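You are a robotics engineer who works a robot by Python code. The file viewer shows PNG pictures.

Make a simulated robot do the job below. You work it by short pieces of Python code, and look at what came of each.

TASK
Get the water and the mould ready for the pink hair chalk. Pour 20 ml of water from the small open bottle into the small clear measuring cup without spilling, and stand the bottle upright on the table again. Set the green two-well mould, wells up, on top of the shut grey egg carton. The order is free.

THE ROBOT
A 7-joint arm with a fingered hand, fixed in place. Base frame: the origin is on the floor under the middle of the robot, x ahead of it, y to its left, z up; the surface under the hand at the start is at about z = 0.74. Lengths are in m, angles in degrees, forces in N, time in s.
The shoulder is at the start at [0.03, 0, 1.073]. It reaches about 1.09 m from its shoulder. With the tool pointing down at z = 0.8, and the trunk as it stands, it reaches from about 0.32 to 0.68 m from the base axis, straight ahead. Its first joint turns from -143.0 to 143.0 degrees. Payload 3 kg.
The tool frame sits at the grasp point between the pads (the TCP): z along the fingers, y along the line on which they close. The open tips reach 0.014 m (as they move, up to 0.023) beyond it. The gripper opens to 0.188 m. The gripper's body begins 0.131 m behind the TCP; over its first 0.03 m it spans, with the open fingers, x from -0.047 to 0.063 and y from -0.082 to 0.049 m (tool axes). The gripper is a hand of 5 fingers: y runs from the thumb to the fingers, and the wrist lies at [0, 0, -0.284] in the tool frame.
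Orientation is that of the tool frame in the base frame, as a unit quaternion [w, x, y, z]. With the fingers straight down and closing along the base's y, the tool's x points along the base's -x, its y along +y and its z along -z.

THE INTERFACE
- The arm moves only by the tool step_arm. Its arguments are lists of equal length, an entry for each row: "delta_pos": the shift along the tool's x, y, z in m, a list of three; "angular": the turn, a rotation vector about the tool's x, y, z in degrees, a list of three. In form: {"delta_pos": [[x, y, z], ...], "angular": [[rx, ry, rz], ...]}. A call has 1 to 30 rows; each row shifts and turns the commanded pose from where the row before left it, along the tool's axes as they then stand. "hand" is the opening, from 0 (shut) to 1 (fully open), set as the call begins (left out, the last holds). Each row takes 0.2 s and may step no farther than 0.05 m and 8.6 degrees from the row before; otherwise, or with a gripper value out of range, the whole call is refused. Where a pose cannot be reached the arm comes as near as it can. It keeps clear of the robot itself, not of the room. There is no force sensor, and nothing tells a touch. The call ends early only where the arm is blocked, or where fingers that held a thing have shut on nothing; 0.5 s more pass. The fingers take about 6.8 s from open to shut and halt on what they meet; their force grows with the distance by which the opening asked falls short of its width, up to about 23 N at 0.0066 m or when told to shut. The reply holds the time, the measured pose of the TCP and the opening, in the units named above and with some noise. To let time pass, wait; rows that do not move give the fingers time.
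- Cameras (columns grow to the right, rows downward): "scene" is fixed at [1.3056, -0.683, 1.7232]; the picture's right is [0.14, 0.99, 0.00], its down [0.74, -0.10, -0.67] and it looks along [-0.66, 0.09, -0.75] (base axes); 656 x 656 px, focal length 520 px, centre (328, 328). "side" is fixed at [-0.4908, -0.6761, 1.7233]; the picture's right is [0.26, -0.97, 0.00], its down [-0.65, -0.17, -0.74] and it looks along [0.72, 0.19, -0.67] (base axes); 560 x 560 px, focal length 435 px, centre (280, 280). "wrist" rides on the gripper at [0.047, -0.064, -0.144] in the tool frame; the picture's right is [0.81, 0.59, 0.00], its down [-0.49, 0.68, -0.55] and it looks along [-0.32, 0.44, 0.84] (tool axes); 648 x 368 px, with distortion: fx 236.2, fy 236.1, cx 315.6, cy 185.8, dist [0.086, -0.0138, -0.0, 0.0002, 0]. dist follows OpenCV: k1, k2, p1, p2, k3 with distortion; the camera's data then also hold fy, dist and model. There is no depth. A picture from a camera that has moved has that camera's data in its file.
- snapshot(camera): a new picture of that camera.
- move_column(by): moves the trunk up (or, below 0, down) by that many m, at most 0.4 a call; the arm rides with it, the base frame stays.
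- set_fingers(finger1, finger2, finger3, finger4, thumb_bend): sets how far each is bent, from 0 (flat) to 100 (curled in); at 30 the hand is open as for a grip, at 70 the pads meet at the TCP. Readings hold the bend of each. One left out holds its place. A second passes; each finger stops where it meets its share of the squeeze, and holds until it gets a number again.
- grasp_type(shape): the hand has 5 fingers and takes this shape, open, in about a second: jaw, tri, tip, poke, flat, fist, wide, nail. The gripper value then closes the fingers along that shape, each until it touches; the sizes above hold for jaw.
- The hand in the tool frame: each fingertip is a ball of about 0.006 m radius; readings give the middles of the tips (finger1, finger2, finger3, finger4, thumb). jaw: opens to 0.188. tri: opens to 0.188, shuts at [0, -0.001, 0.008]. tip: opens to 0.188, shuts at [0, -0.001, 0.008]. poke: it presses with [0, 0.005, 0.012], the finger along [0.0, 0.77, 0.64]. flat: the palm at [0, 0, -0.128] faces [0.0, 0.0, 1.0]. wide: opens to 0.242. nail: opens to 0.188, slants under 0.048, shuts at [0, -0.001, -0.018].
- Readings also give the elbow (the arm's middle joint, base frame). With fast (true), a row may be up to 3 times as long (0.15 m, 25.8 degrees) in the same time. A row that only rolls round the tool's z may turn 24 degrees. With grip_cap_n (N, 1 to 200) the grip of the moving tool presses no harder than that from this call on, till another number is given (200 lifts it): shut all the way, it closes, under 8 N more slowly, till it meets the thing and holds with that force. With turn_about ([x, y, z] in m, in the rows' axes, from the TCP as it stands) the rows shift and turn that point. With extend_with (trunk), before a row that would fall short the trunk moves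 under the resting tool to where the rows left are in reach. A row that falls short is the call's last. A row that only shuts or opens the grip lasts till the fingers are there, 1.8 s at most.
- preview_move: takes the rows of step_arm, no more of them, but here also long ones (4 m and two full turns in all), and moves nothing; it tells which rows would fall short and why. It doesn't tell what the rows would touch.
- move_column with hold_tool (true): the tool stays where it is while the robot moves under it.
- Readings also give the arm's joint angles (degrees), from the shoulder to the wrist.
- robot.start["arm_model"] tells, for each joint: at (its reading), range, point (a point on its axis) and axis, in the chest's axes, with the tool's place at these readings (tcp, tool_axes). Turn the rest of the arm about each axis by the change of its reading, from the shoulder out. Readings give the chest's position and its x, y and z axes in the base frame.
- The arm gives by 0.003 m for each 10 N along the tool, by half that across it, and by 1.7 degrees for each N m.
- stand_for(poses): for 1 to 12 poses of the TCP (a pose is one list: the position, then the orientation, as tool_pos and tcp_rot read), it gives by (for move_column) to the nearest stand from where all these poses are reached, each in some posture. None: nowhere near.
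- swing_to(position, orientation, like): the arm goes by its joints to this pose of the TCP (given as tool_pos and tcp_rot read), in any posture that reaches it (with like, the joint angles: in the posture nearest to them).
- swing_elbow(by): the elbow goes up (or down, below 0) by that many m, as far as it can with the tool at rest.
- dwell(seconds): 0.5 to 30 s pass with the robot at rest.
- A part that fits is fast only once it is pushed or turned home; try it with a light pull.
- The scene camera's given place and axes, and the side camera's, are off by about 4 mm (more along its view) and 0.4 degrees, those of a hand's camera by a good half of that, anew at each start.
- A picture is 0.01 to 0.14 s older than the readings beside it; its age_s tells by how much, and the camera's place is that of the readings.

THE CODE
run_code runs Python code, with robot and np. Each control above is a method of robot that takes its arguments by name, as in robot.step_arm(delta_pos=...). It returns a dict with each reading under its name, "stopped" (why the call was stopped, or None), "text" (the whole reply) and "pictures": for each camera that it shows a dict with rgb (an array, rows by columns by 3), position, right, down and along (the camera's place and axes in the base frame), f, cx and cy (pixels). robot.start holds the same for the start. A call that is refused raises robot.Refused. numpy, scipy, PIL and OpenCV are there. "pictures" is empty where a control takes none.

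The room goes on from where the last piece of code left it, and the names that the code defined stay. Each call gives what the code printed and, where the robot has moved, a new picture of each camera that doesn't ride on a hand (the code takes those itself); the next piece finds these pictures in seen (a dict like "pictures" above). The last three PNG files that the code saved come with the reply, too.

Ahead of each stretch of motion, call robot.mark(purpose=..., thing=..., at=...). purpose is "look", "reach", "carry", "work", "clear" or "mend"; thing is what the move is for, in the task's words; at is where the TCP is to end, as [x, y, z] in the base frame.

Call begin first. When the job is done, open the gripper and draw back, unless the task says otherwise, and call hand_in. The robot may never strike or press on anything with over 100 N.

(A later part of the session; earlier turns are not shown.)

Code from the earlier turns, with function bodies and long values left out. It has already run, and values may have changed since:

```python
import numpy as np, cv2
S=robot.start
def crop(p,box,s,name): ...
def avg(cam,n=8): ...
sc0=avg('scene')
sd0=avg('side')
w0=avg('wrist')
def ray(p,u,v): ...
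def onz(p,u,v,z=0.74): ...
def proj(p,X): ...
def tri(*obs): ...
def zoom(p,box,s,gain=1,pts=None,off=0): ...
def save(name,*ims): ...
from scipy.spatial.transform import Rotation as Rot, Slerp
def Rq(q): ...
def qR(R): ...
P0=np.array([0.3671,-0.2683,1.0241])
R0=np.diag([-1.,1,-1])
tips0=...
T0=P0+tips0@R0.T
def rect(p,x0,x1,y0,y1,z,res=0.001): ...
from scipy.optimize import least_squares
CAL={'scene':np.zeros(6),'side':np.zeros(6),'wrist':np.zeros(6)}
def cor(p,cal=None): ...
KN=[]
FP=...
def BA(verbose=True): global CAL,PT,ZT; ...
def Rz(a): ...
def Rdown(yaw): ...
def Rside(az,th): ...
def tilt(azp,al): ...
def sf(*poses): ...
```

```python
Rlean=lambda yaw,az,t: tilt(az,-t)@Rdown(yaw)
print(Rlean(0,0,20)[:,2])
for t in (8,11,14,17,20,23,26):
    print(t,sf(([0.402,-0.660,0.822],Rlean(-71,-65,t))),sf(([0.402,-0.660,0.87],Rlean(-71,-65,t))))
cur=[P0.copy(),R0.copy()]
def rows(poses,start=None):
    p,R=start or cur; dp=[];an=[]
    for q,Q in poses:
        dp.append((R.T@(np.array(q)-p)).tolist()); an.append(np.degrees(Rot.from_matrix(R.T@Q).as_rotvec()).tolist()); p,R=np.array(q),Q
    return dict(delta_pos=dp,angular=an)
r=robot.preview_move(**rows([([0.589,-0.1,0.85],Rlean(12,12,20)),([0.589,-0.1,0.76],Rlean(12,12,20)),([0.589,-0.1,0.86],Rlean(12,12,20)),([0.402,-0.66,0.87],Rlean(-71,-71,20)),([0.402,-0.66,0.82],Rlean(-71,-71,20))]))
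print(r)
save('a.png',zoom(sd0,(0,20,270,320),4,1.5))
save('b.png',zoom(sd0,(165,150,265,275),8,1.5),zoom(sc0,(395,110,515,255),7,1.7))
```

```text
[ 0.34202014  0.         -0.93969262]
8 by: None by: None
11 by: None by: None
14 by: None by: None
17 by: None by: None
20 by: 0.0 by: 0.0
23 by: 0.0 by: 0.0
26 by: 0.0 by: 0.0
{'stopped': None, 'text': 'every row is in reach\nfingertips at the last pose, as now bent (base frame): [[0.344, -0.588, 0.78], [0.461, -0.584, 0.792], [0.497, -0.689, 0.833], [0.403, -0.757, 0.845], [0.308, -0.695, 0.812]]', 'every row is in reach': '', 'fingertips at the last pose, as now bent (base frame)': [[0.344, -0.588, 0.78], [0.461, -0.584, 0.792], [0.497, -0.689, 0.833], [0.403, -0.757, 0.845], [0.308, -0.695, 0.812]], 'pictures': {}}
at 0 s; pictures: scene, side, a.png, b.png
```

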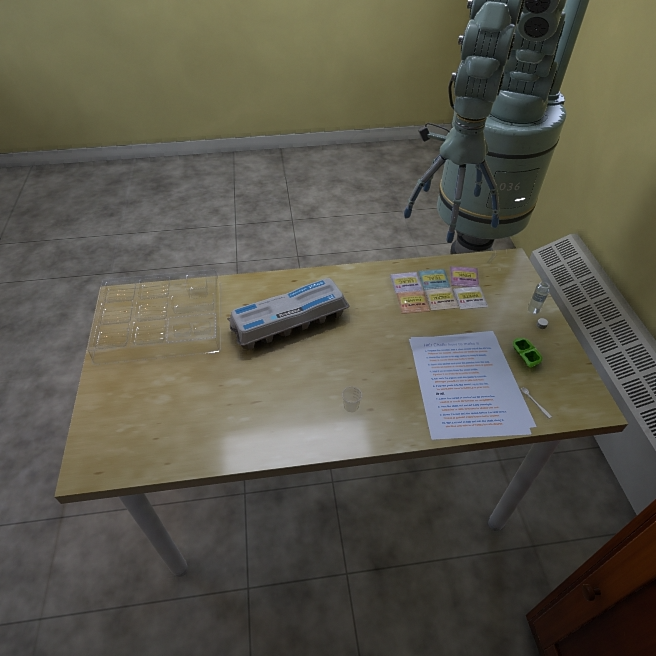

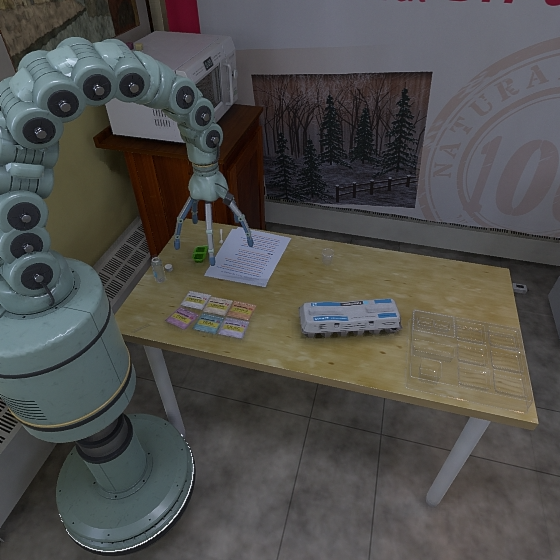

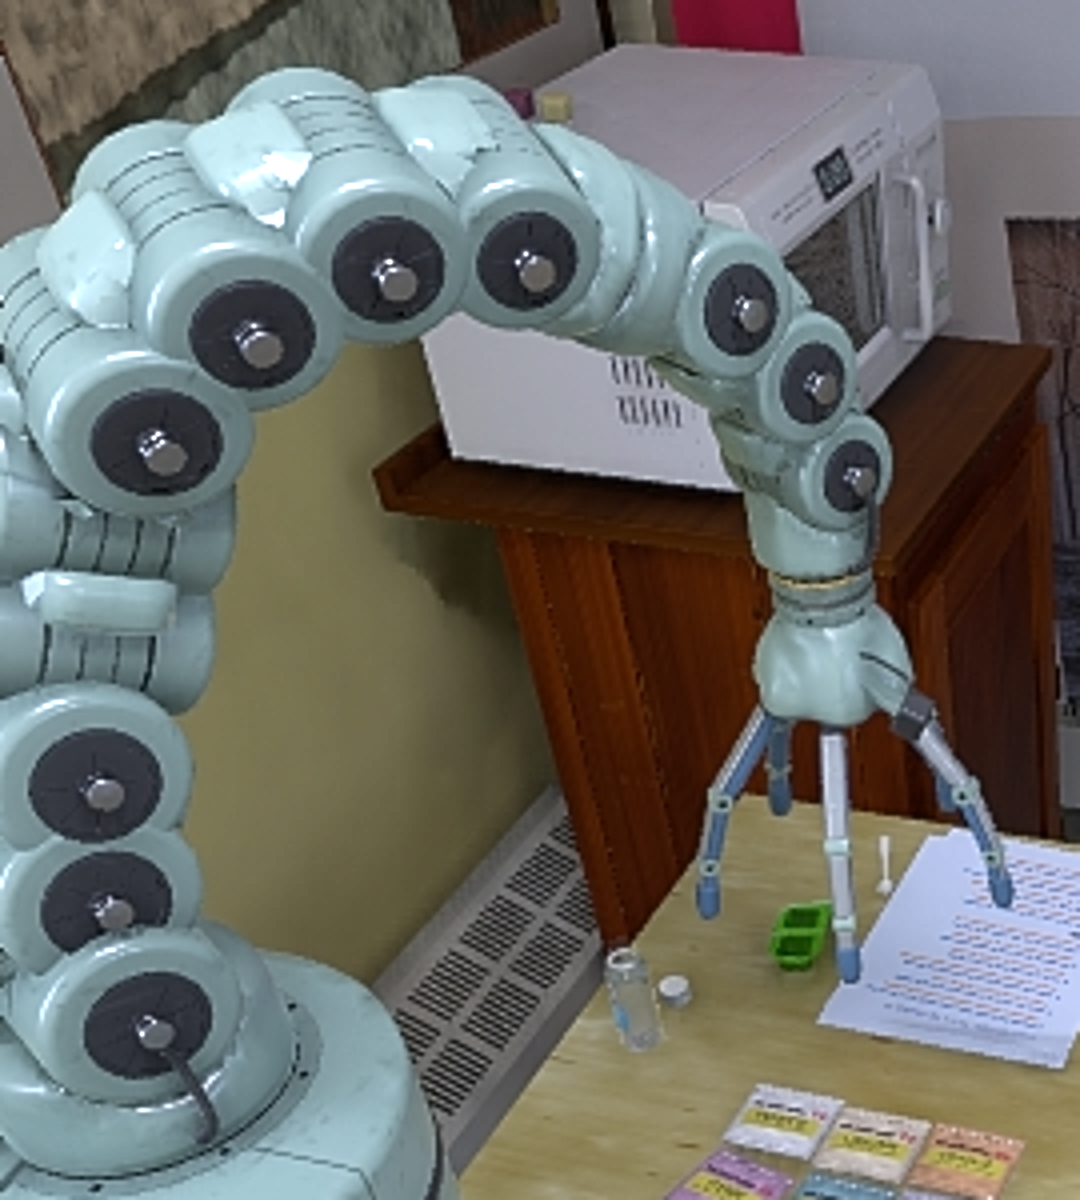

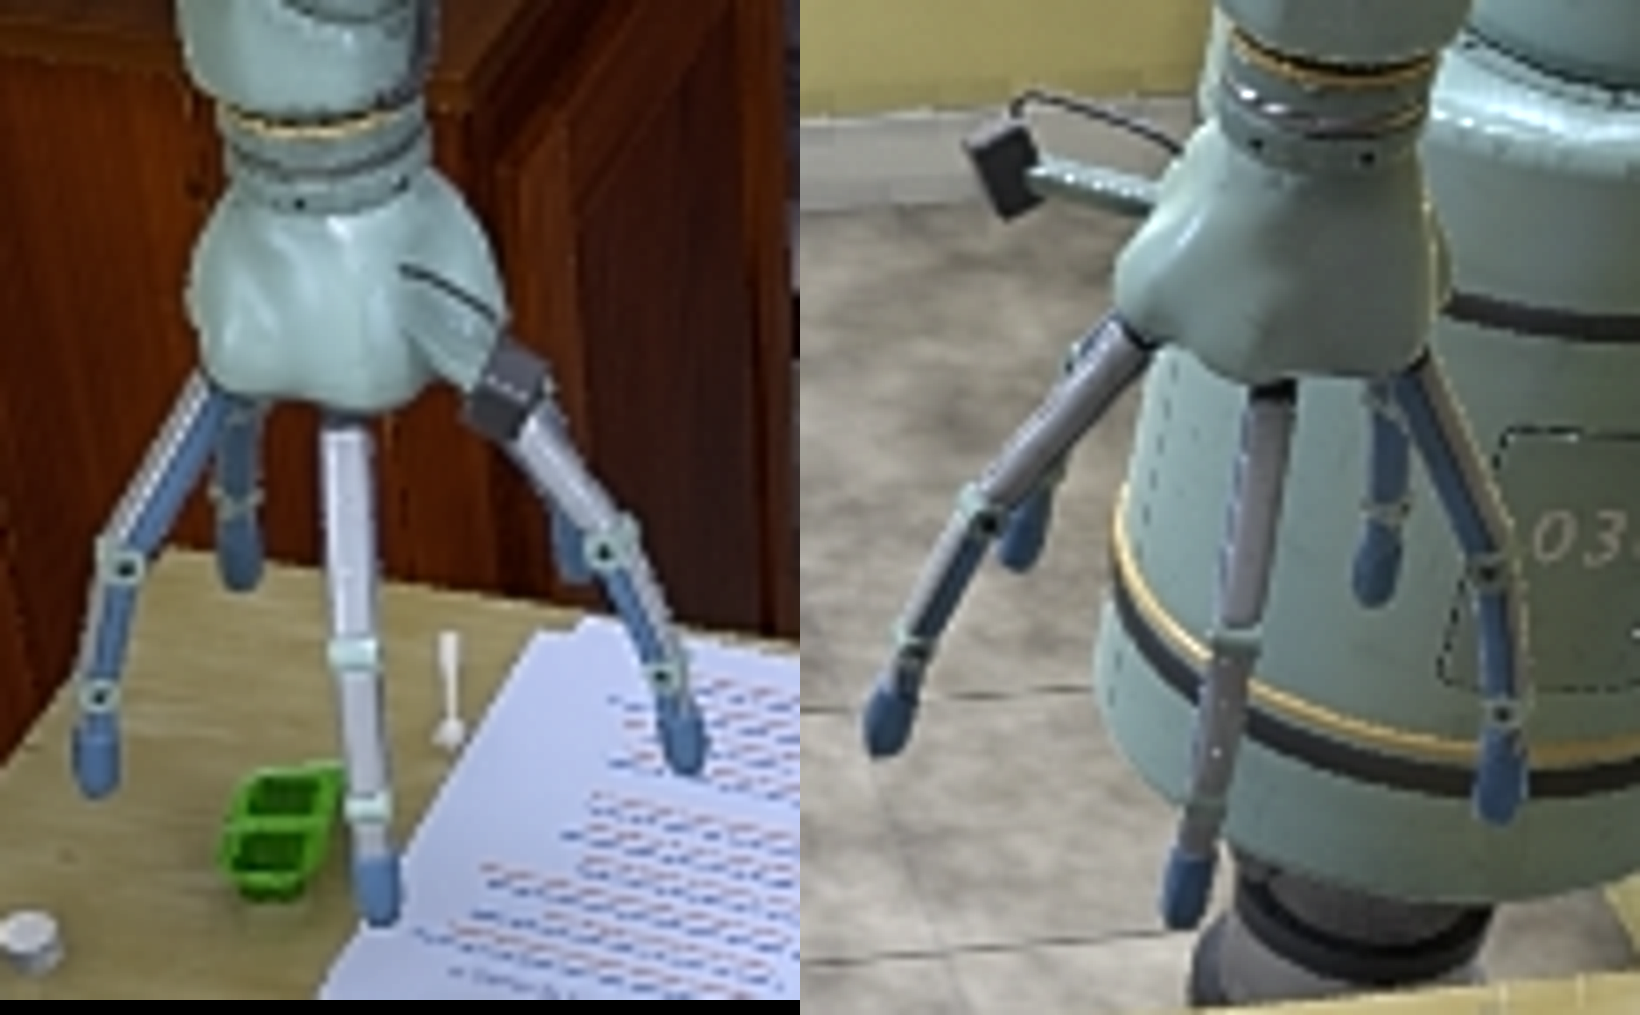

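```python
AM=S['arm_model']
def rx(a): c,s=np.cos(a),np.sin(a); return np.array([[1,0,0],[0,c,-s],[0,s,c]])
def ry(a): c,s=np.cos(a),np.sin(a); return np.array([[c,0,s],[0,1,0],[-s,0,c]])
def rz(a): c,s=np.cos(a),np.sin(a); return np.array([[c,-s,0],[s,c,0],[0,0,1]])
def FK(q,L=None,h=1.158,full=False):
    L=LL if L is None else L; q=np.radians(q); p=np.array([0.03,0,h]); R=rz(-q[0]); pts=[];al=[p]
    for i in range(3):
        if i: p=p+R[:,2]*L[0];al.append(p)
        R=R@ry(q[1])
    pts.append(p); p=p+R[:,2]*L[1];al.append(p)
    for i in range(2):
        if i: p=p+R[:,2]*L[2];al.append(p)
        R=R@rx(q[2])
    pts.append(p); p=p+R[:,2]*L[3];al.append(p)
    for i in range(4):
        if i: p=p+R[:,2]*L[4];al.append(p)
        R=R@ry(q[3])
    pts.append(p); R=R@rz(q[4]); p=p+R[:,2]*L[5];al.append(p)
    for i in range(3):
        if i: p=p+R[:,2]*L[6];al.append(p)
        R=R@ry(q[5])
    pts.append(p); R=R@rz(q[6]+L[8]); p=p+R[:,2]*L[7]; pts.append(p)
    return (p,R,np.array(pts),np.array(al)) if full else (p,R)
tgt=np.array([AM['point'][i] for i in (1,2,3,5)]+[AM['tcp']])
def ff(L):
    p,R,pts,_=FK(AM['at'],L,0,True); return np.concatenate([(pts-tgt).ravel(),(R-R0).ravel()*0.1])
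s=least_squares(ff,[.06]*7+[.284,1.0]);LL=s.x;print(LL.round(4),np.abs(s.fun).max())
RNG=np.array(AM['range'])
def IK(p,R,q0,h=1.158,w=1e-5):
    sc=np.array([1,3,2,4,1,3,1.])
    def f(q):
        a,A=FK(q,h=h); return np.concatenate([a-p,0.3*Rot.from_matrix(A@R.T).as_rotvec(),w*(q-q0)*sc])
    s=least_squares(f,np.clip(q0,RNG[:,0]+.01,RNG[:,1]-.01),bounds=(RNG[:,0],RNG[:,1])); return s.x,np.linalg.norm(s.fun[:6])
# finger pivots
FD=np.array([[np.sin(a),-np.cos(a),0] for a in np.radians([72,144,216,288,0])])
def piv(p,u,v,i,hw=0.008,P=P0,R=R0):
    o,d=ray(cor(p),u,v);o=R.T@(o-P);d=R.T@d; n=np.cross(FD[i],[0,0,1]); n*=np.sign(n@o)
    X=o+d*(hw-n@o)/(n@d); return np.round([X@FD[i],X[2]],4)
print(piv(sd0,165+830/11,200+208/11,4),piv(sd0,165+909/11,200+381/11,4,.007))
print(piv(sd0,165+173/11,200+232/11,1),piv(sd0,165+137/11,200+409/11,1,.007))
print(piv(sc0,395+240/9,170+131/9,4),piv(sc0,395+148/9,170+296/9,4,.007))
print(piv(sc0,395+884/9,170+196/9,2),piv(sc0,395+902/9,170+377/9,2,.007))
print(piv(w0,280/2,110/2,4),piv(w0,350/2,7/2,4,.007),piv(w0,1018/2,107/2,0),piv(w0,927/2,8/2,0,.007))
print(piv(sc0,395+330/7,110+333/7,4,0),piv(sd0,165+212/8,150+385/8,1,0))
save('a.png',*[np.clip(rect(cor(p),0.53,0.65,-0.15,-0.05,0.761,0.00025)*1.8,0,255).astype(np.uint8) for p in (sc0,sd0,w0)])
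save('b.png',*[np.clip(rect(cor(p),0.3,0.52,-0.82,-0.5,0.807,0.0005)*1.6,0,255).astype(np.uint8) for p in (sc0,sd0)])
```

```text
[0.0606 0.0607 0.0606 0.0606 0.0606 0.117  0.0606 0.2838 1.5707] 4.092017376344792e-05
[ 0.0811 -0.0758] [ 0.0972 -0.0294]
[ 0.08   -0.0749] [ 0.0954 -0.0286]
[ 0.0818 -0.076 ] [ 0.0982 -0.0308]
[ 0.0797 -0.0753] [ 0.095  -0.0295]
[ 0.0827 -0.074 ] [ 0.0982 -0.0274] [ 0.083  -0.0758] [ 0.0978 -0.0283]
[ 0.0442 -0.1313] [ 0.0436 -0.1281]
at 0 s; pictures: a.png, b.png
```

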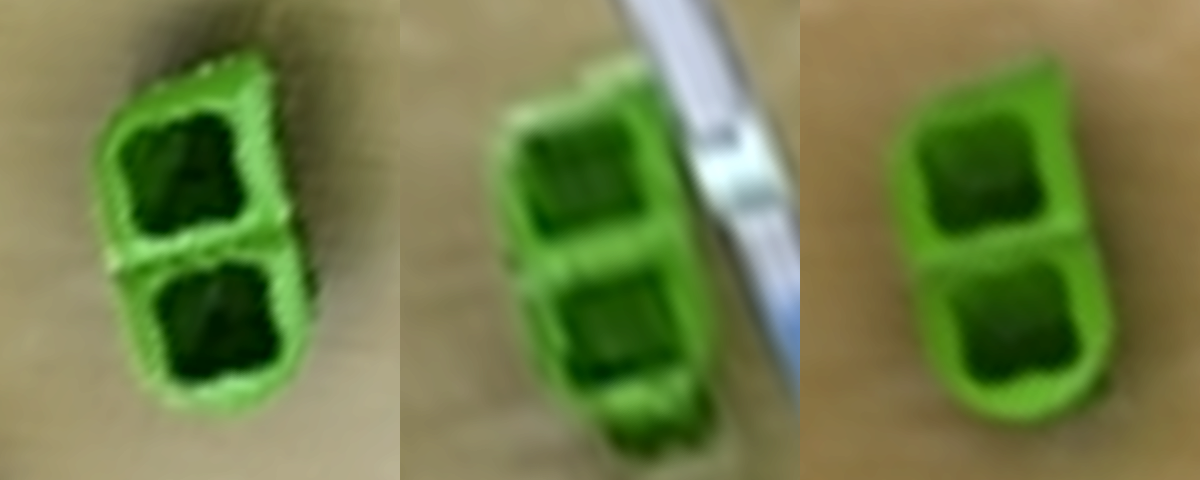

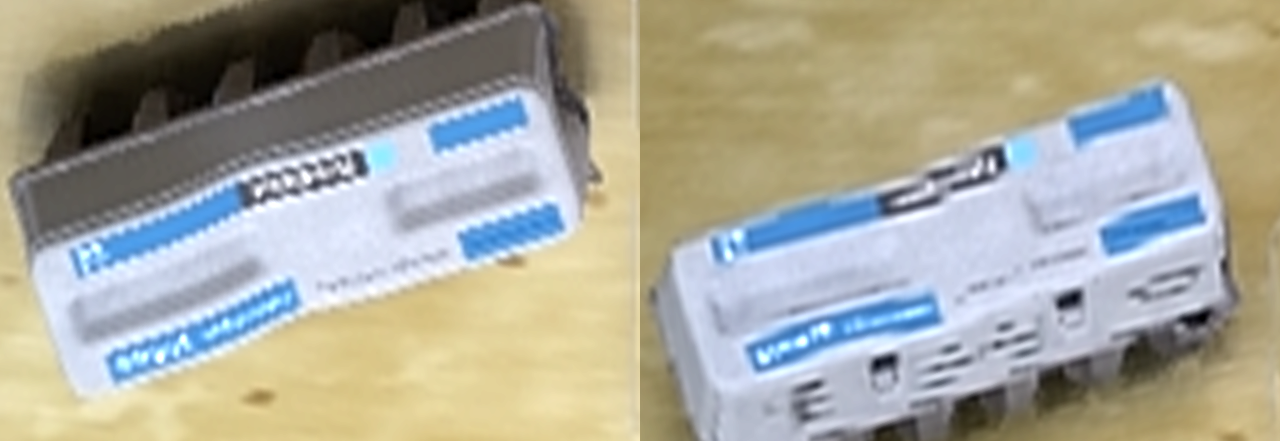

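```python
robot.mark(purpose='reach',thing='green two-well mould',at=[0.586,-0.101,0.763])
r=robot.grasp_type(shape='tri');print(r['text'])
```

```text
time: 0.9
tool_pos: [0.3675, -0.2691, 1.024]
tcp_rot: [0.001, -0.001, 1.0, 0.0]
opening: 0.1878
shape: tri
bend: [0.0, 30.0, 30.0, 0.0, 29.0]
fingertips: [[0.1383, -0.0454, -0.0182], [0.0587, 0.0811, 0.0084], [-0.0592, 0.0809, 0.007], [-0.1383, -0.0448, -0.0178], [-0.0009, -0.1, 0.0077]]
joint angles: [30.3, 8.9, 9.6, 24.0, -20.3, 19.3, -118.0]
elbow: [0.2293, -0.1921, 1.4744]
trunk travel left (down, up): [-0.181, 0.309]
chest position: [0.0004, -0.0002, 1.158]
chest axes: [[1.0, 0.0, 0.0], [0.0, 1.0, 0.0], [0.0, 0.0, 1.0]]
at 1 s; pictures: scene, side
```

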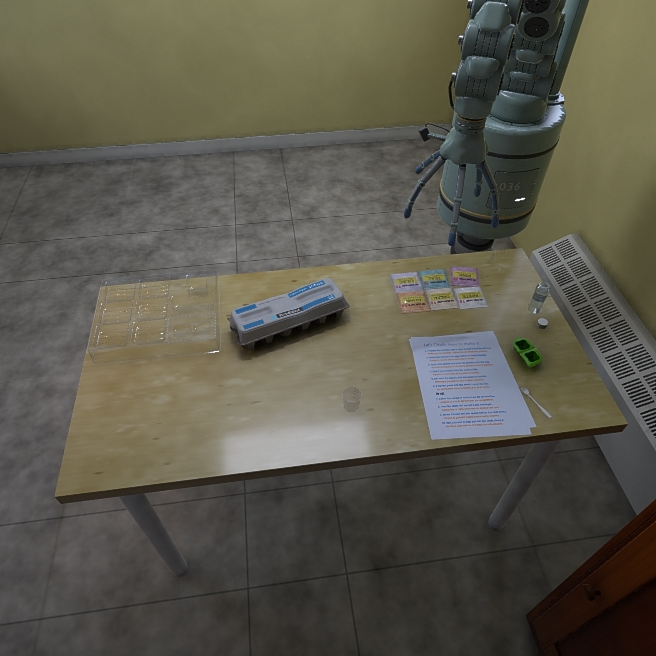

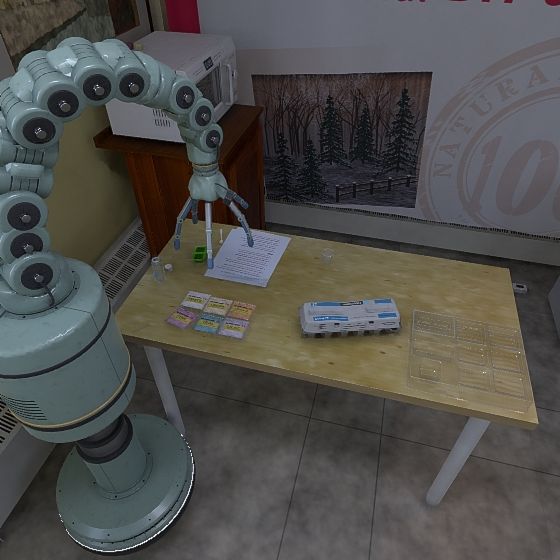

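```python
from scipy.interpolate import PchipInterpolator
from scipy.spatial.transform import RotationSpline
def path(wps,n,ts=None,start=None,ease=True):
    W=[tuple(start or cur)]+[(np.array(p,float),R) for p,R in wps]
    if ts is None:
        d=[max(np.linalg.norm(b[0]-a[0])/0.05,np.degrees(Rot.from_matrix(a[1].T@b[1]).magnitude())/8.6,1e-3)**0.7 for a,b in zip(W,W[1:])]
        ts=np.concatenate([[0],np.cumsum(d)])/sum(d)
    f=PchipInterpolator(ts,np.array([w[0] for w in W]))
    g=PchipInterpolator(ts,np.array([Rot.from_matrix(w[1]@W[0][1].T).as_rotvec() for w in W]))
    u=np.arange(1,n+1)/n
    if ease: u=0.3*u+0.7*(u*u*(3-2*u))
    return [(f(t),Rot.from_rotvec(g(t)).as_matrix()@W[0][1]) for t in u]
def chk(ps):
    rw=rows(ps); print('max step',np.linalg.norm(rw['delta_pos'],axis=1).max().round(4),np.linalg.norm(rw['angular'],axis=1).max().round(2))
    t=robot.preview_move(**rw)['text']; print(t); return t.startswith('every row')
def go(ps,**kw):
    global last
    r=robot.step_arm(**rows(ps),**kw); last=r
    cur[0],cur[1]=np.array(ps[-1][0]),ps[-1][1]
    rep(r); return r
def rep(r):
    print('t',r['time'],'stopped',r['stopped'],'pos',r['tool_pos'],'err mm',((np.array(r['tool_pos'])-cur[0])*1000).round(1),'rot err',np.degrees(Rot.from_matrix(Rq(r['tcp_rot'])@cur[1].T).as_rotvec()).round(2))
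    print('open',r['opening'],'bend',r['bend'],'tips',r['fingertips'],'q',r['joint angles'],'chest',r['chest position'])
def cam(c,n=6):
    p=avg(c,n);p['cam']=c;return p
MC=np.array([0.5874,-0.1002,0.7411])
def Rm(yaw,lam,dl=3): return Rz(yaw)@ry(np.radians(-lam))@rx(np.radians(-dl))@R0
Rg=Rm(13,13)
tipsg=np.array([[0.1383,-0.045,-0.018],[0.0192,0.0264,0.008],[-0.0192,0.0264,0.008],[-0.1383,-0.045,-0.018],[0,-0.0326,0.008]])
Pg=MC+Rz(13)@[0,0.003,0.015]-Rg@[0,0,0.008]
print(Pg,(Pg+tipsg@Rg.T).round(4))
for lam in (17,18,19,20,21): print(lam,IK(np.array([0.400,-0.654,0.83]),Rm(-58,lam),np.array([60,25,0,5,0,15,-90.])))
ps=path([(Pg+[-0.01,0,0.065],Rg)],16)
if chk(ps):
    robot.mark(purpose='reach',thing='green two-well mould',at=Pg.round(4).tolist())
    go(ps,hand=0.40)
    w1=cam('wrist');sc1=cam('scene');sd1=cam('side');r1=last
    save('a.png',zoom(w1,(0,0,648,368),2,1.4))
```

```text
[ 0.58487988 -0.0972732   0.76388428] [[ 0.459  -0.1715  0.7526]
 [ 0.5629 -0.0757  0.7504]
 [ 0.5993 -0.0673  0.7591]
 [ 0.7216 -0.1109  0.8148]
 [ 0.5937 -0.1291  0.7578]]
17 (array([ 59.40751762,  35.39115373,  -0.11459267,  -5.11010167,
        -2.77861733,  25.54211898, -90.5352391 ]), np.float64(0.0044939633137340675))
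18 (array([ 59.41260335,  35.37984498,  -0.11153508,  -5.01000812,
        -2.7714598 ,  25.24864278, -90.47718232]), np.float64(0.0008555619535277847))
19 (array([ 5.93157805e+01,  3.30390150e+01, -2.27607842e-02, -9.79315376e-01,
       -2.84311617e+00,  2.19220139e+01, -9.00320987e+01]), np.float64(1.38922468260155e-05))
20 (array([ 5.92849765e+01,  3.18550633e+01,  1.22596598e-02,  1.15289010e+00,
       -2.95002404e+00,  1.99319297e+01, -8.97403966e+01]), np.float64(6.563982908534057e-06))
21 (array([ 5.92434890e+01,  3.10128474e+01,  5.30773943e-02,  2.72356630e+00,
       -3.06346053e+00,  1.83481990e+01, -8.94973997e+01]), np.float64(3.651571383014127e-06))
max step 0.0279 1.54
every row is in reach
fingertips at the last pose, as now bent (base frame): [[0.449, -0.171, 0.818], [0.503, -0.031, 0.804], [0.615, -0.005, 0.83], [0.711, -0.111, 0.88], [0.598, -0.195, 0.826]]
t 4.6 stopped None pos [0.5743, -0.0967, 0.8277] err mm [-0.6  0.6 -1.2] rot err [-0.21 -0.1  -0.08]
open 0.0742 bend [0.0, 54.0, 54.0, 0.0, 54.0] tips [[0.1383, -0.0454, -0.0182], [0.0254, 0.0346, 0.0084], [-0.0264, 0.035, 0.0078], [-0.1383, -0.0448, -0.0178], [0.0002, -0.0438, 0.0082]] q [4.5, 19.5, 7.9, 22.3, -12.3, 6.4, -110.3] chest [0.0004, -0.0001, 1.158]
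at 5 s; pictures: scene, side, a.png
```

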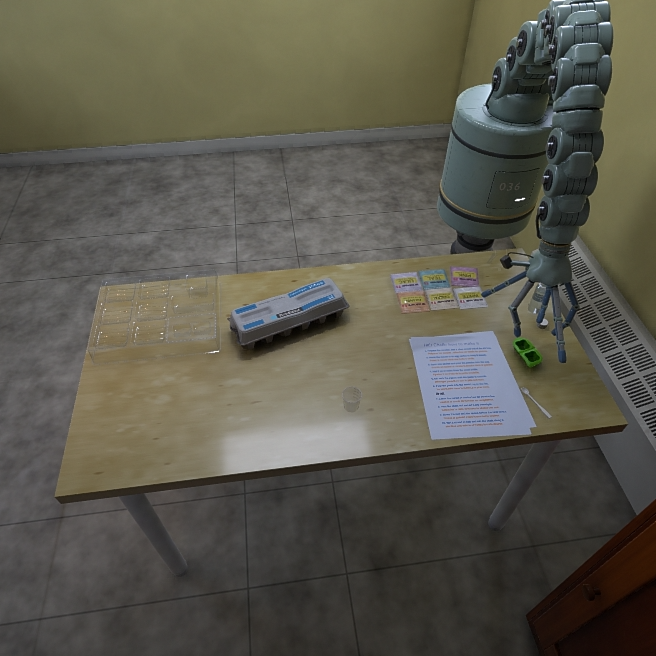

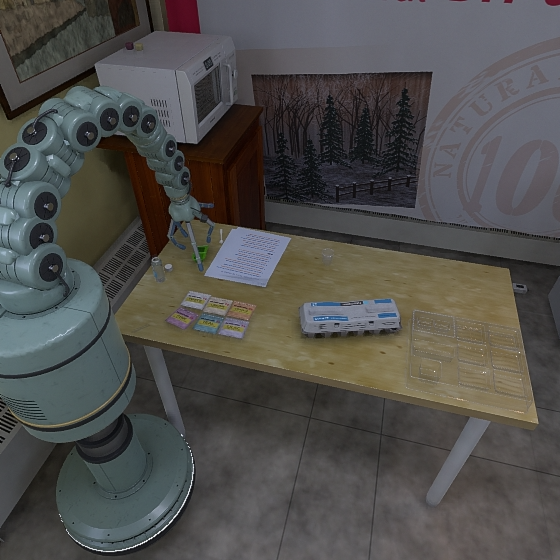

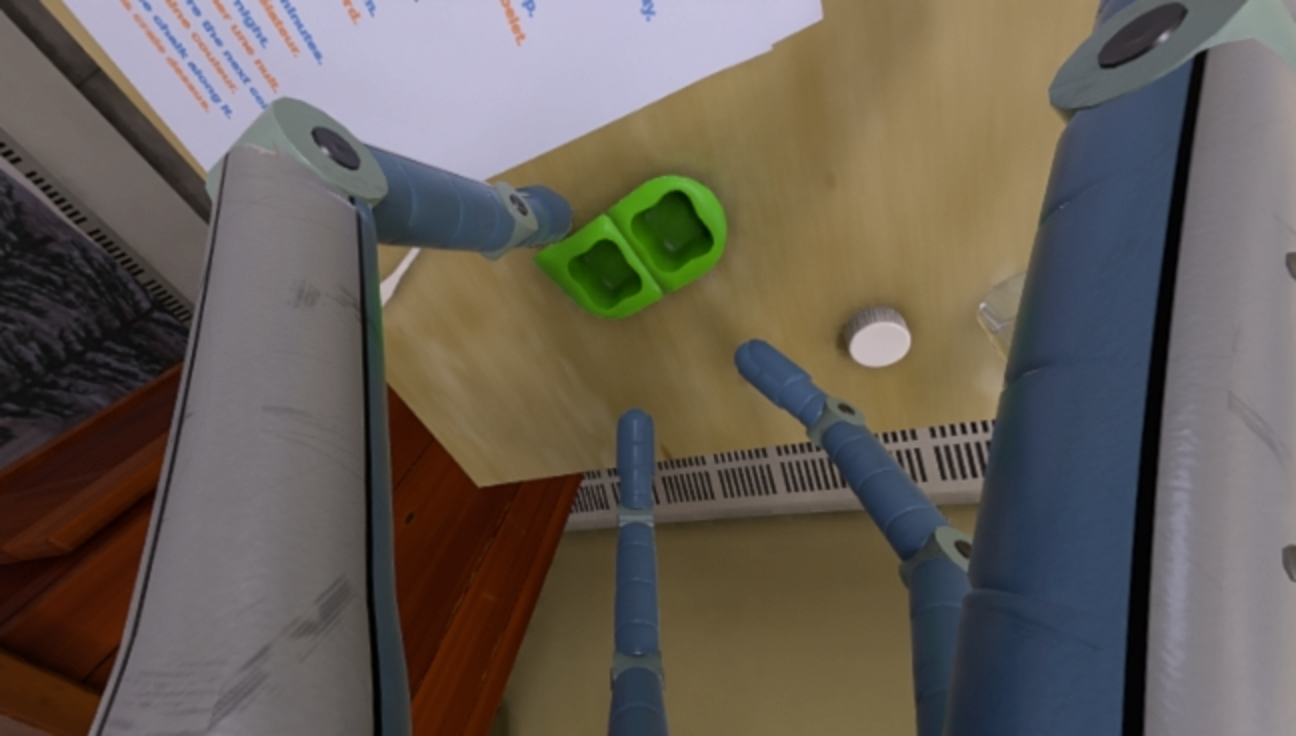

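```python
def pose_of(p):
    M=np.stack([p['right'],p['down'],p['along']],1); Mt=R0.T@np.stack([w0['right'],w0['down'],w0['along']],1)
    R=M@Mt.T; return p['position']-R@(R0.T@(w0['position']-P0)),R
P1,R1=pose_of(w1);print(P1,np.degrees(Rot.from_matrix(R1@Rg.T).as_rotvec()),FK(r1['joint angles'])[0])
T1=P1+np.array(r1['fingertips'])@R1.T
pts=np.vstack([T1]+[PT[n] for n in ('cap','well1','well2','T paper')])
save('a.png',zoom(cor(w1),(240,60,480,230),5,1.6,pts))
save('b.png',zoom(cor(sc1),(475,270,595,380),6,1.8,pts),zoom(cor(sd1),(145,195,235,285),7,1.8,pts))
save('c.png',*[np.clip(rect(cor(p),0.53,0.65,-0.15,-0.05,0.761,0.00025)*1.8,0,255).astype(np.uint8) for p in (sc0,w1,w0)])
print(proj(cor(w1),pts))
```

```text
[ 0.57338406 -0.09456257  0.8293985 ] [-0.04885182 -0.00560873 -0.01359956] [ 0.57294009 -0.0962167   0.82718016]
[[ 606.03464525 -149.83786427]
 [ 373.36411571  179.55931014]
 [ 316.28687841  212.66636265]
 [ 114.20580496  239.64727378]
 [ 276.08197651  112.4257564 ]
 [ 437.79571206  170.44951373]
 [ 334.86237633  115.0820022 ]
 [ 300.65959664  136.81438879]
 [ 407.41416935    9.81748603]]
at 5 s; pictures: a.png, b.png, c.png
```

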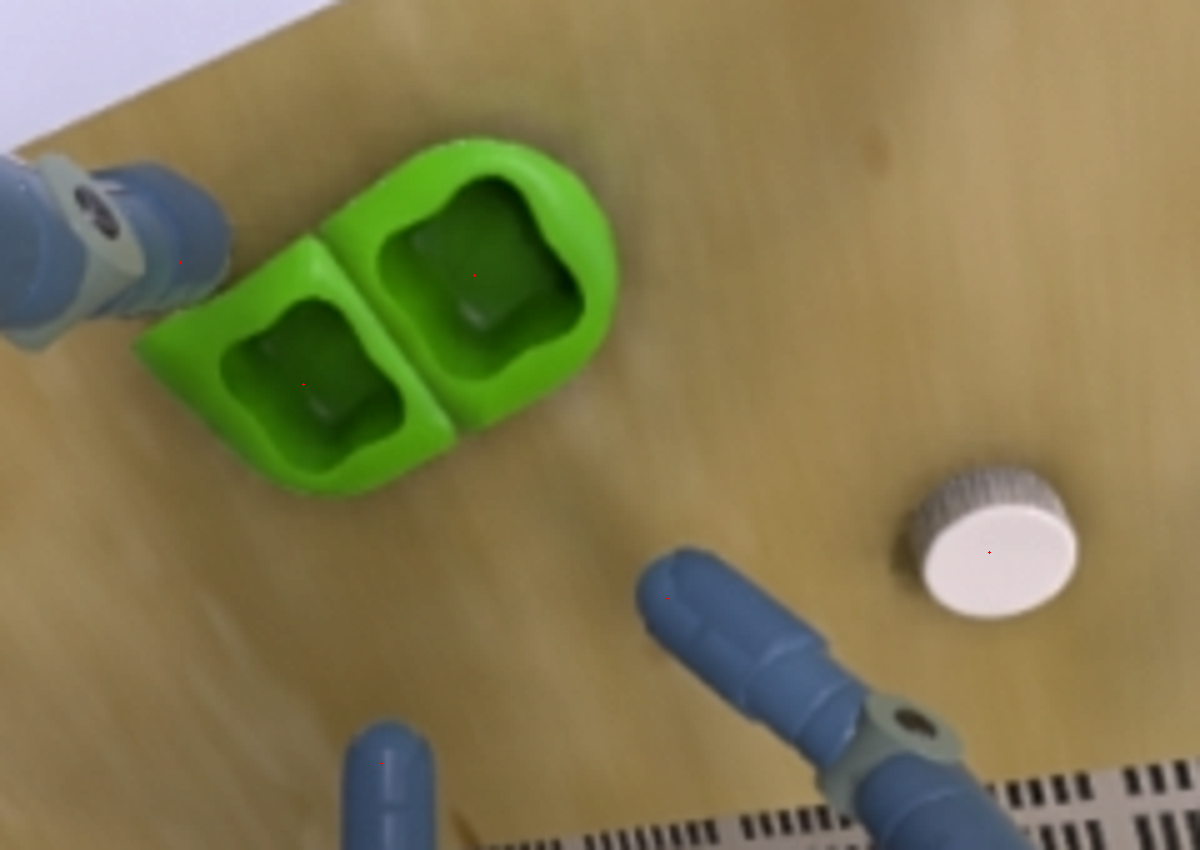

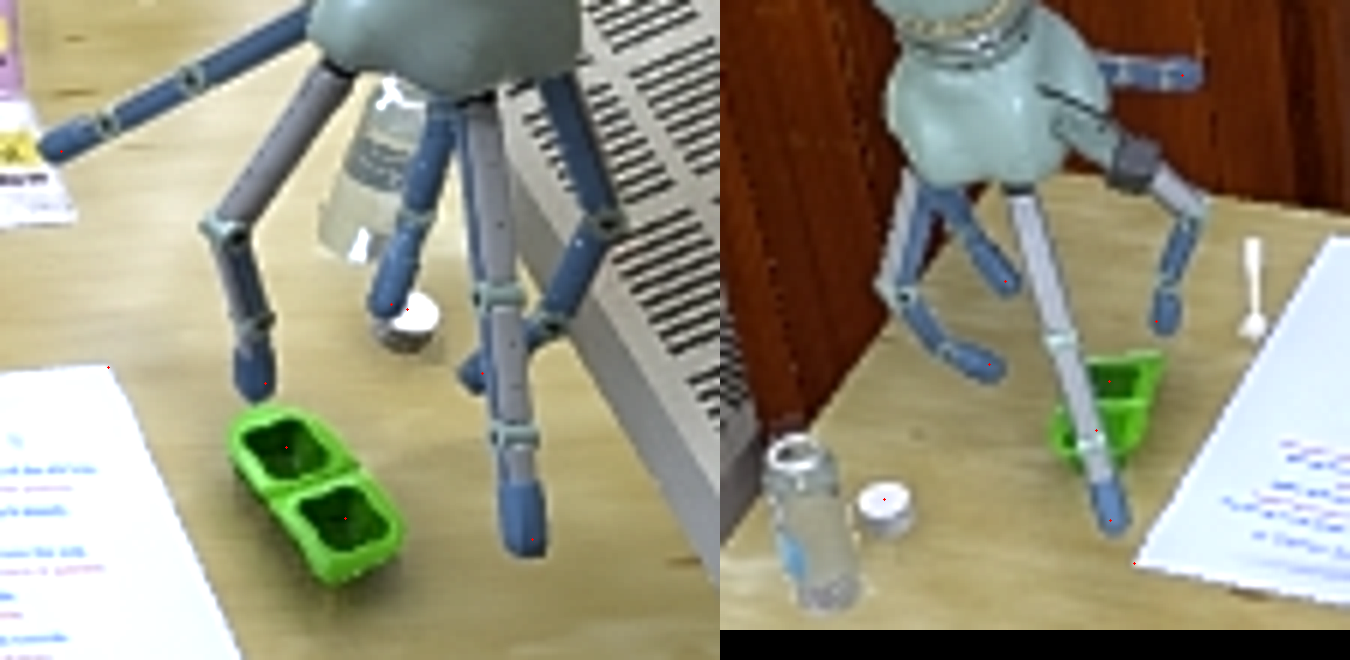

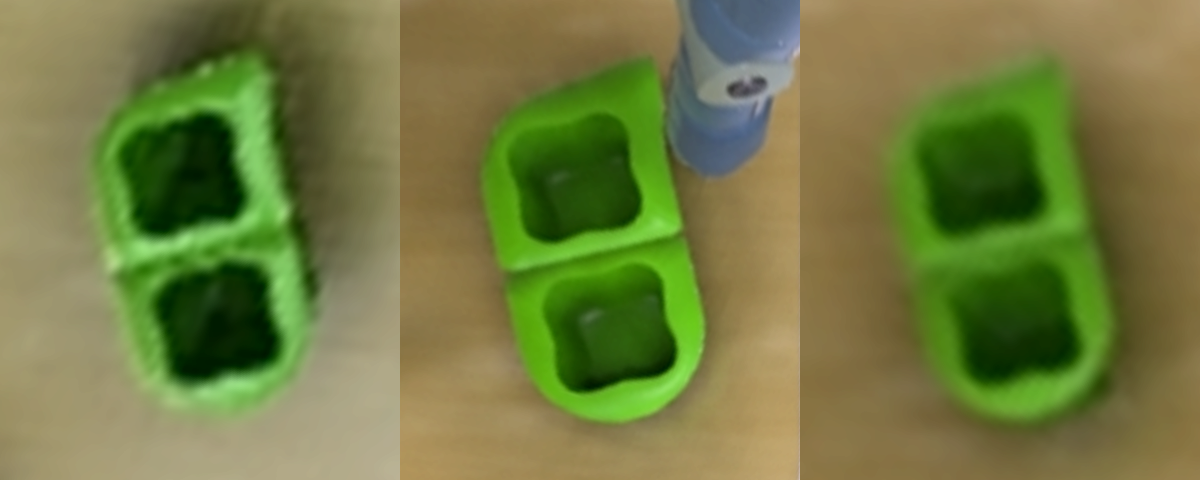

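```python
CT=np.array([0.0467,-0.0643,-0.144]); MT=np.stack([[0.809,0.5878,0],[-0.493,0.6785,-0.5446],[-0.3201,0.4406,0.8387]],1)
def setw(p,P,R):
    p.setdefault('given',{k:p[k] for k in ('position','right','down','along')})
    p['P']=np.array(P);p['R']=R;p['position']=np.array(P)+R@CT;p['right'],p['down'],p['along']=(R@MT).T
for i in range(3):
    q=robot.snapshot(camera='wrist');print(q['pictures']['wrist']['position'],q['pictures']['wrist']['along'],[k for k in q])
P1=np.array(r1['tool_pos']);R1=Rq(r1['tcp_rot'])
P0m=np.array(S['tool_pos']);R0m=Rq(S['tcp_rot'])
setw(w0,P0m,R0m);setw(w1,P1,R1);print(w1['position'],w1['along'])
T1=P1+np.array(r1['fingertips'])@R1.T; T0=P0m+np.array(S['fingertips'])@R0m.T
KN=[(p,u,v,T0[i%5],s) for i,(p,u,v,X,s) in enumerate(KN[:10])]
for i,(x,y) in {0:(54,150),1:(385,302),2:(474,376),3:(526,540),4:(258,385)}.items(): KN.append((sc1,475+x/6,270+y/6,T1[i],0.5))
for i,(x,y) in {0:(1115,521),1:(991,369),2:(1007,283),3:(1189,73),4:(1165,321)}.items(): KN.append((sd1,145+(x-720)/7,195+y/7,T1[i],0.5))
for i,(x,y) in {1:(678,591),2:(390,760),4:(186,243)}.items(): KN.append((w1,240+x/5,60+y/5,T1[i],1.2))
FP['cap'].append((w1,240+999/5,60+561/5));FP['well1'].append((w1,240+482/5,60+280/5));FP['well2'].append((w1,240+313/5,60+387/5));FP['T paper'].append((w1,822/2,18/2))
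FP['mcorner']=[(w0,255+60/12,192+366/12),(w1,240+134/5,60+347/5)]
BA()
save('c.png',*[np.clip(rect(cor(p),0.53,0.65,-0.15,-0.05,0.761,0.00025)*1.8,0,255).astype(np.uint8) for p in (sc0,w1,w0)])
print(piv(w1,336/2,147/2,4,.008,P1,R1),piv(w1,240+97/5,60+212/5,4,.007,P1,R1),piv(w1,240+914/5,60+722/5,1,.007,P1,R1),piv(w1,1143/2,35/2,0,.008,P1,R1))
print(piv(sc1,475+236/6,270+238/6,4,.008,P1,R1),piv(sc1,475+608/6,270+222/6,2,.008,P1,R1),piv(sc1,475+551/6,270+327/6,2,.007,P1,R1),piv(sc1,475+193/6,270+77/6,0,.008,P1,R1),piv(sc1,475+106/6,270+124/6,0,.007,P1,R1))
```

```text
[ 0.51   -0.1682  0.9598] [ 0.4035  0.499  -0.767 ] ['stopped', 'text', 'taken', 'pictures']
[ 0.51   -0.1682  0.9598] [ 0.4035  0.499  -0.767 ] ['stopped', 'text', 'taken', 'pictures']
[ 0.51   -0.1682  0.9598] [ 0.4035  0.499  -0.767 ] ['stopped', 'text', 'taken', 'pictures']
[ 0.51012861 -0.16903373  0.96074602] [ 0.40542478  0.4963109  -0.76766939]
rms 0.49883794007977345 ZT 0.7403288029780442
scene [ 0.9 -1.6  4. ] [-0.07  0.11 -0.05]
side [ 0.8 -0.1  0.8] [-0.34  0.08  0.08]
wrist [-2.2  0.5  7.2] [ 0.08 -0.    0.02]
cup [ 0.6739 -0.5398  0.7859] [0.0, 0.0]
btop [ 0.4446 -0.0171  0.8281] [0.2, 0.2, 0.2]
cap [ 0.5006 -0.0213  0.7545] [0.2, 0.2, 0.1, 0.3]
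spoon [ 0.7632 -0.1134  0.7425] [0.1, 0.1, 0.2]
T paper [ 0.5019 -0.1496  0.7403] [0.3, 0.1, 0.6, 0.2]
white [ 0.4185 -0.1328  0.7403] [0.2, 0.3, 0.4]
well1 [ 0.5698 -0.1043  0.7601] [0.1, 0.2, 0.4, 0.1]
well2 [ 0.6076 -0.0954  0.76  ] [0.1, 0.2, 0.3, 0.3]
lblue [ 0.4434 -0.6915  0.808 ] [0.1, 0.1]
blue1 [ 0.4609 -0.7403  0.809 ] [0.1, 0.2]
blue2 [ 0.4075 -0.7568  0.8087] [0.0, 0.0]
c12 [ 0.396  -0.5472  0.8092] [0.0, 0.0]
b3e [ 0.3709 -0.65    0.8031] [0.1, 0.1]
b3e2 [ 0.3391 -0.5558  0.8095] [0.0, 0.0]
blk [ 0.4208 -0.6203  0.8039] [0.1, 0.1]
mcorner [ 0.6371 -0.1139  0.7604] [0.1, 0.1]
[ 0.0752 -0.0738] [ 0.0552 -0.0305] [ 0.0631 -0.023 ] [ 0.0872 -0.0816]
[ 0.0774 -0.0716] [ 0.0723 -0.0703] [ 0.0637 -0.0218] [ 0.0864 -0.0825] [ 0.1208 -0.0454]
at 5 s; pictures: c.png
```

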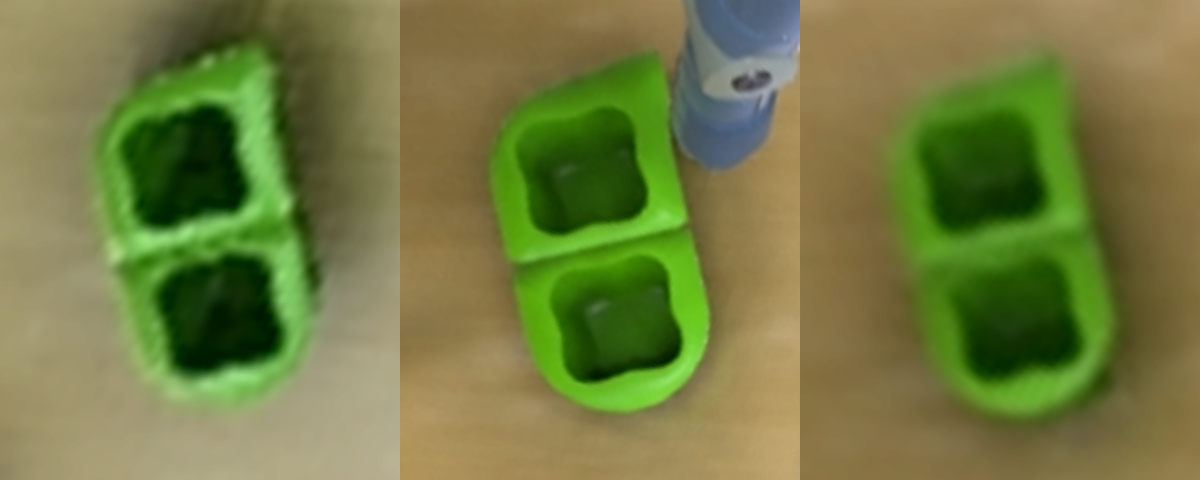

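```python
MC=np.array([0.5887,-0.1005,0.7403])
Pg=MC+Rz(13)@[0,0.003,0.0155]-Rg@[0,0,0.008]
cur[0]=np.array(last['tool_pos'])
ps=path([(Pg+[0,0,0.022],Rg),(Pg,Rg)],7)
go(ps,hand=0.35)
w2=cam('wrist');setw(w2,last['tool_pos'],Rq(last['tcp_rot']))
save('a.png',zoom(w2,(0,0,648,368),2,1.4))
save('b.png',zoom(cam('scene'),(475,290,595,400),6,1.8),zoom(cam('side'),(155,205,245,295),7,1.8))
```

```text
t 6.3 stopped None pos [0.5878, -0.0974, 0.7636] err mm [1.6 0.2 0. ] rot err [-0.21 -0.1  -0.08]
open 0.0656 bend [0.0, 56.0, 56.0, 0.0, 56.0] tips [[0.1389, -0.0448, -0.0194], [0.0238, 0.0323, 0.0077], [-0.0219, 0.0311, 0.0075], [-0.1374, -0.0444, -0.0168], [-0.0005, -0.0387, 0.0074]] q [-0.8, 23.3, 11.6, 19.8, -10.0, 5.8, -115.4] chest [0.0004, -0.0002, 1.158]
at 6 s; pictures: scene, side, a.png, b.png
```

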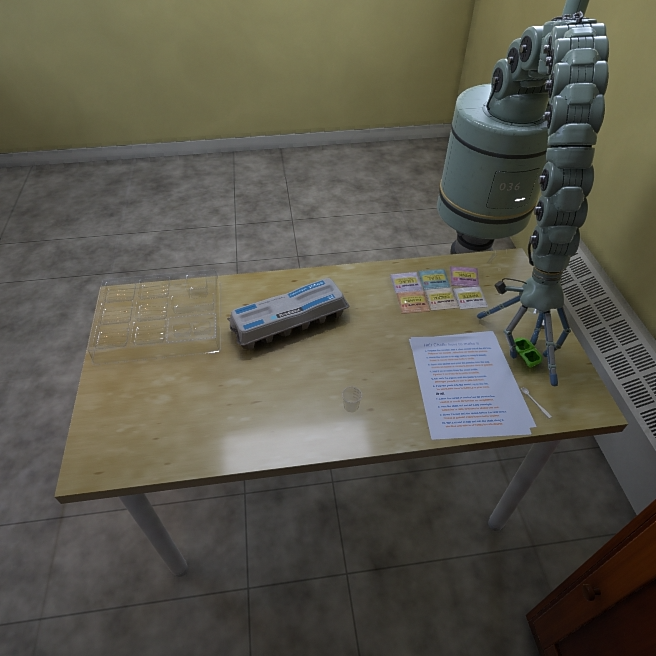

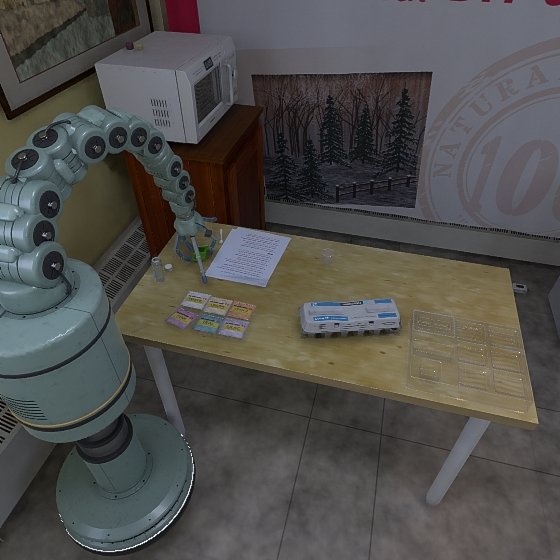

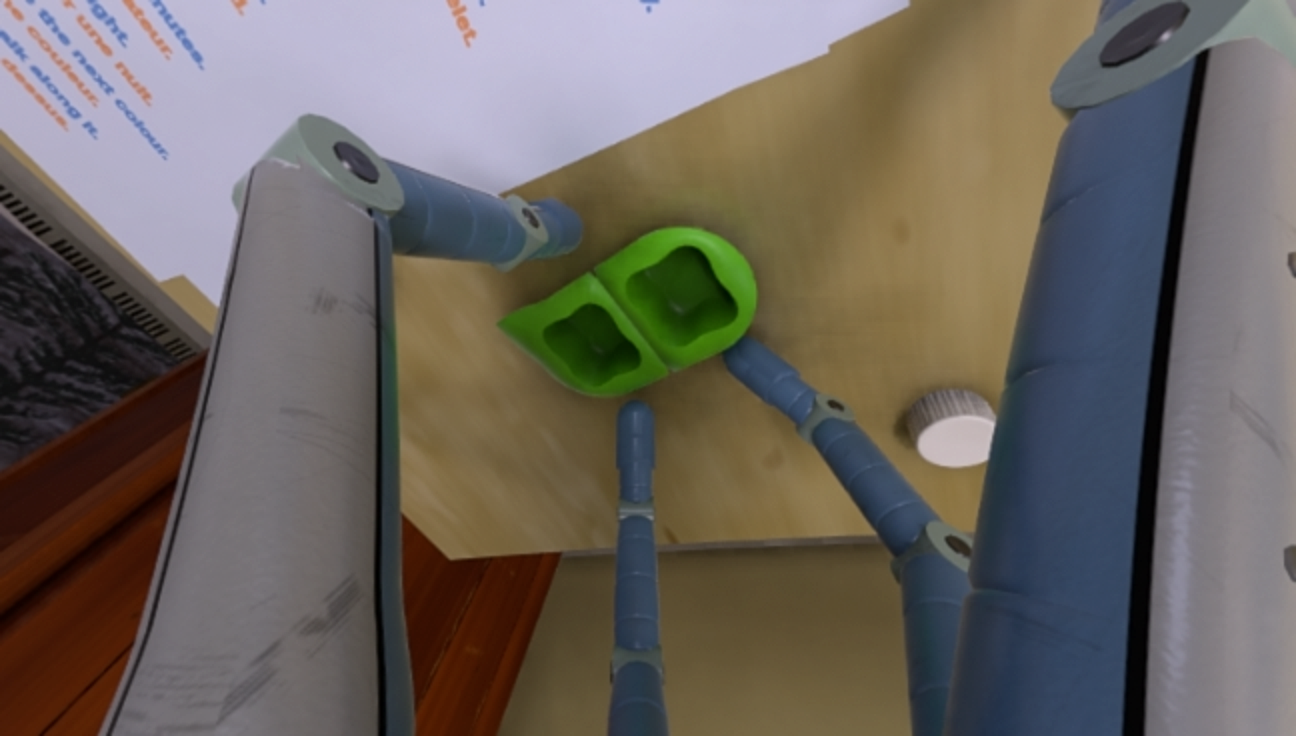

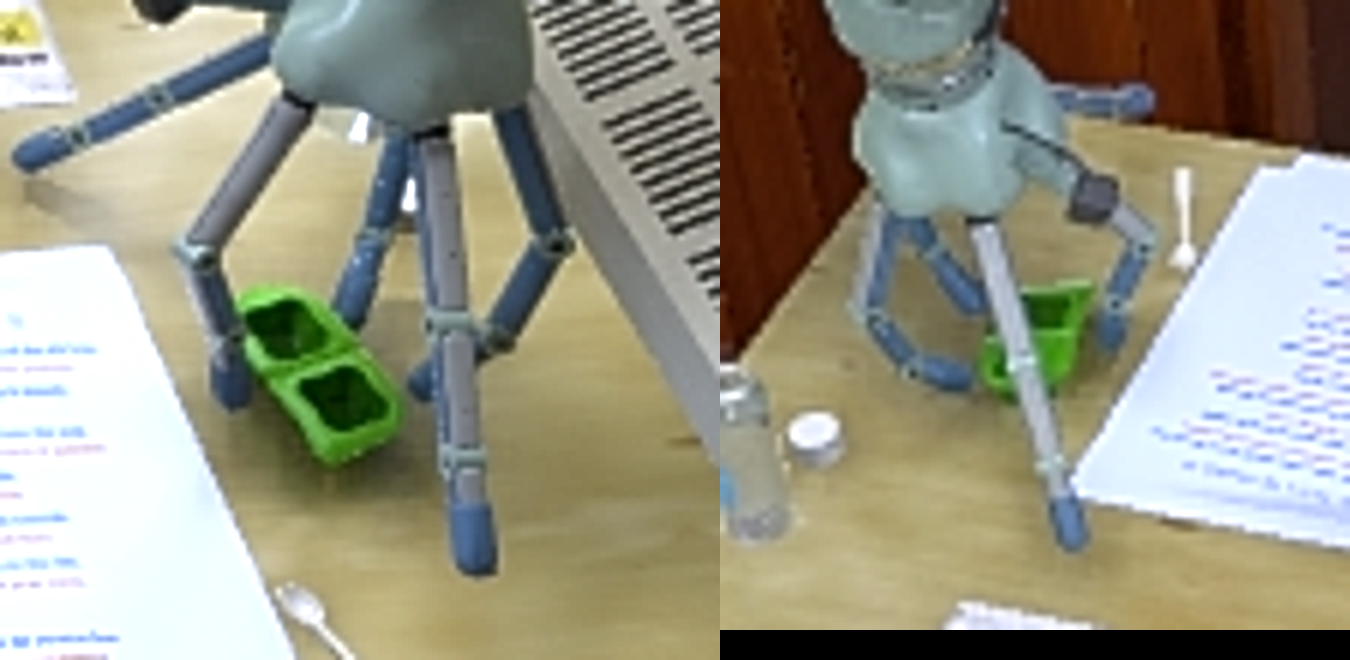

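```python
go([tuple(cur)],hand=0.0,grip_cap_n=4)
def wcam(n=6):
    p=cam('wrist',n);setw(p,last['tool_pos'],Rq(last['tcp_rot']));return p
w3=wcam()
save('a.png',zoom(w3,(0,0,648,368),2,1.4))
save('b.png',zoom(cam('scene'),(475,290,595,400),6,1.8),zoom(cam('side'),(155,205,245,295),7,1.8))
```

```text
t 8.0 stopped None pos [0.588, -0.0977, 0.7641] err mm [ 1.8 -0.1  0.5] rot err [-0.1  -0.09 -0.07]
open 0.0432 bend [6.0, 62.0, 60.0, 6.0, 61.0] tips [[0.1264, -0.0409, -0.0097], [0.0153, 0.0207, 0.0071], [-0.0172, 0.0243, 0.0068], [-0.1284, -0.042, -0.0091], [0.0002, -0.027, 0.0073]] q [-0.7, 23.3, 11.6, 19.8, -10.1, 5.7, -115.3] chest [0.0004, -0.0002, 1.158]
at 8 s; pictures: scene, side, a.png, b.png
```

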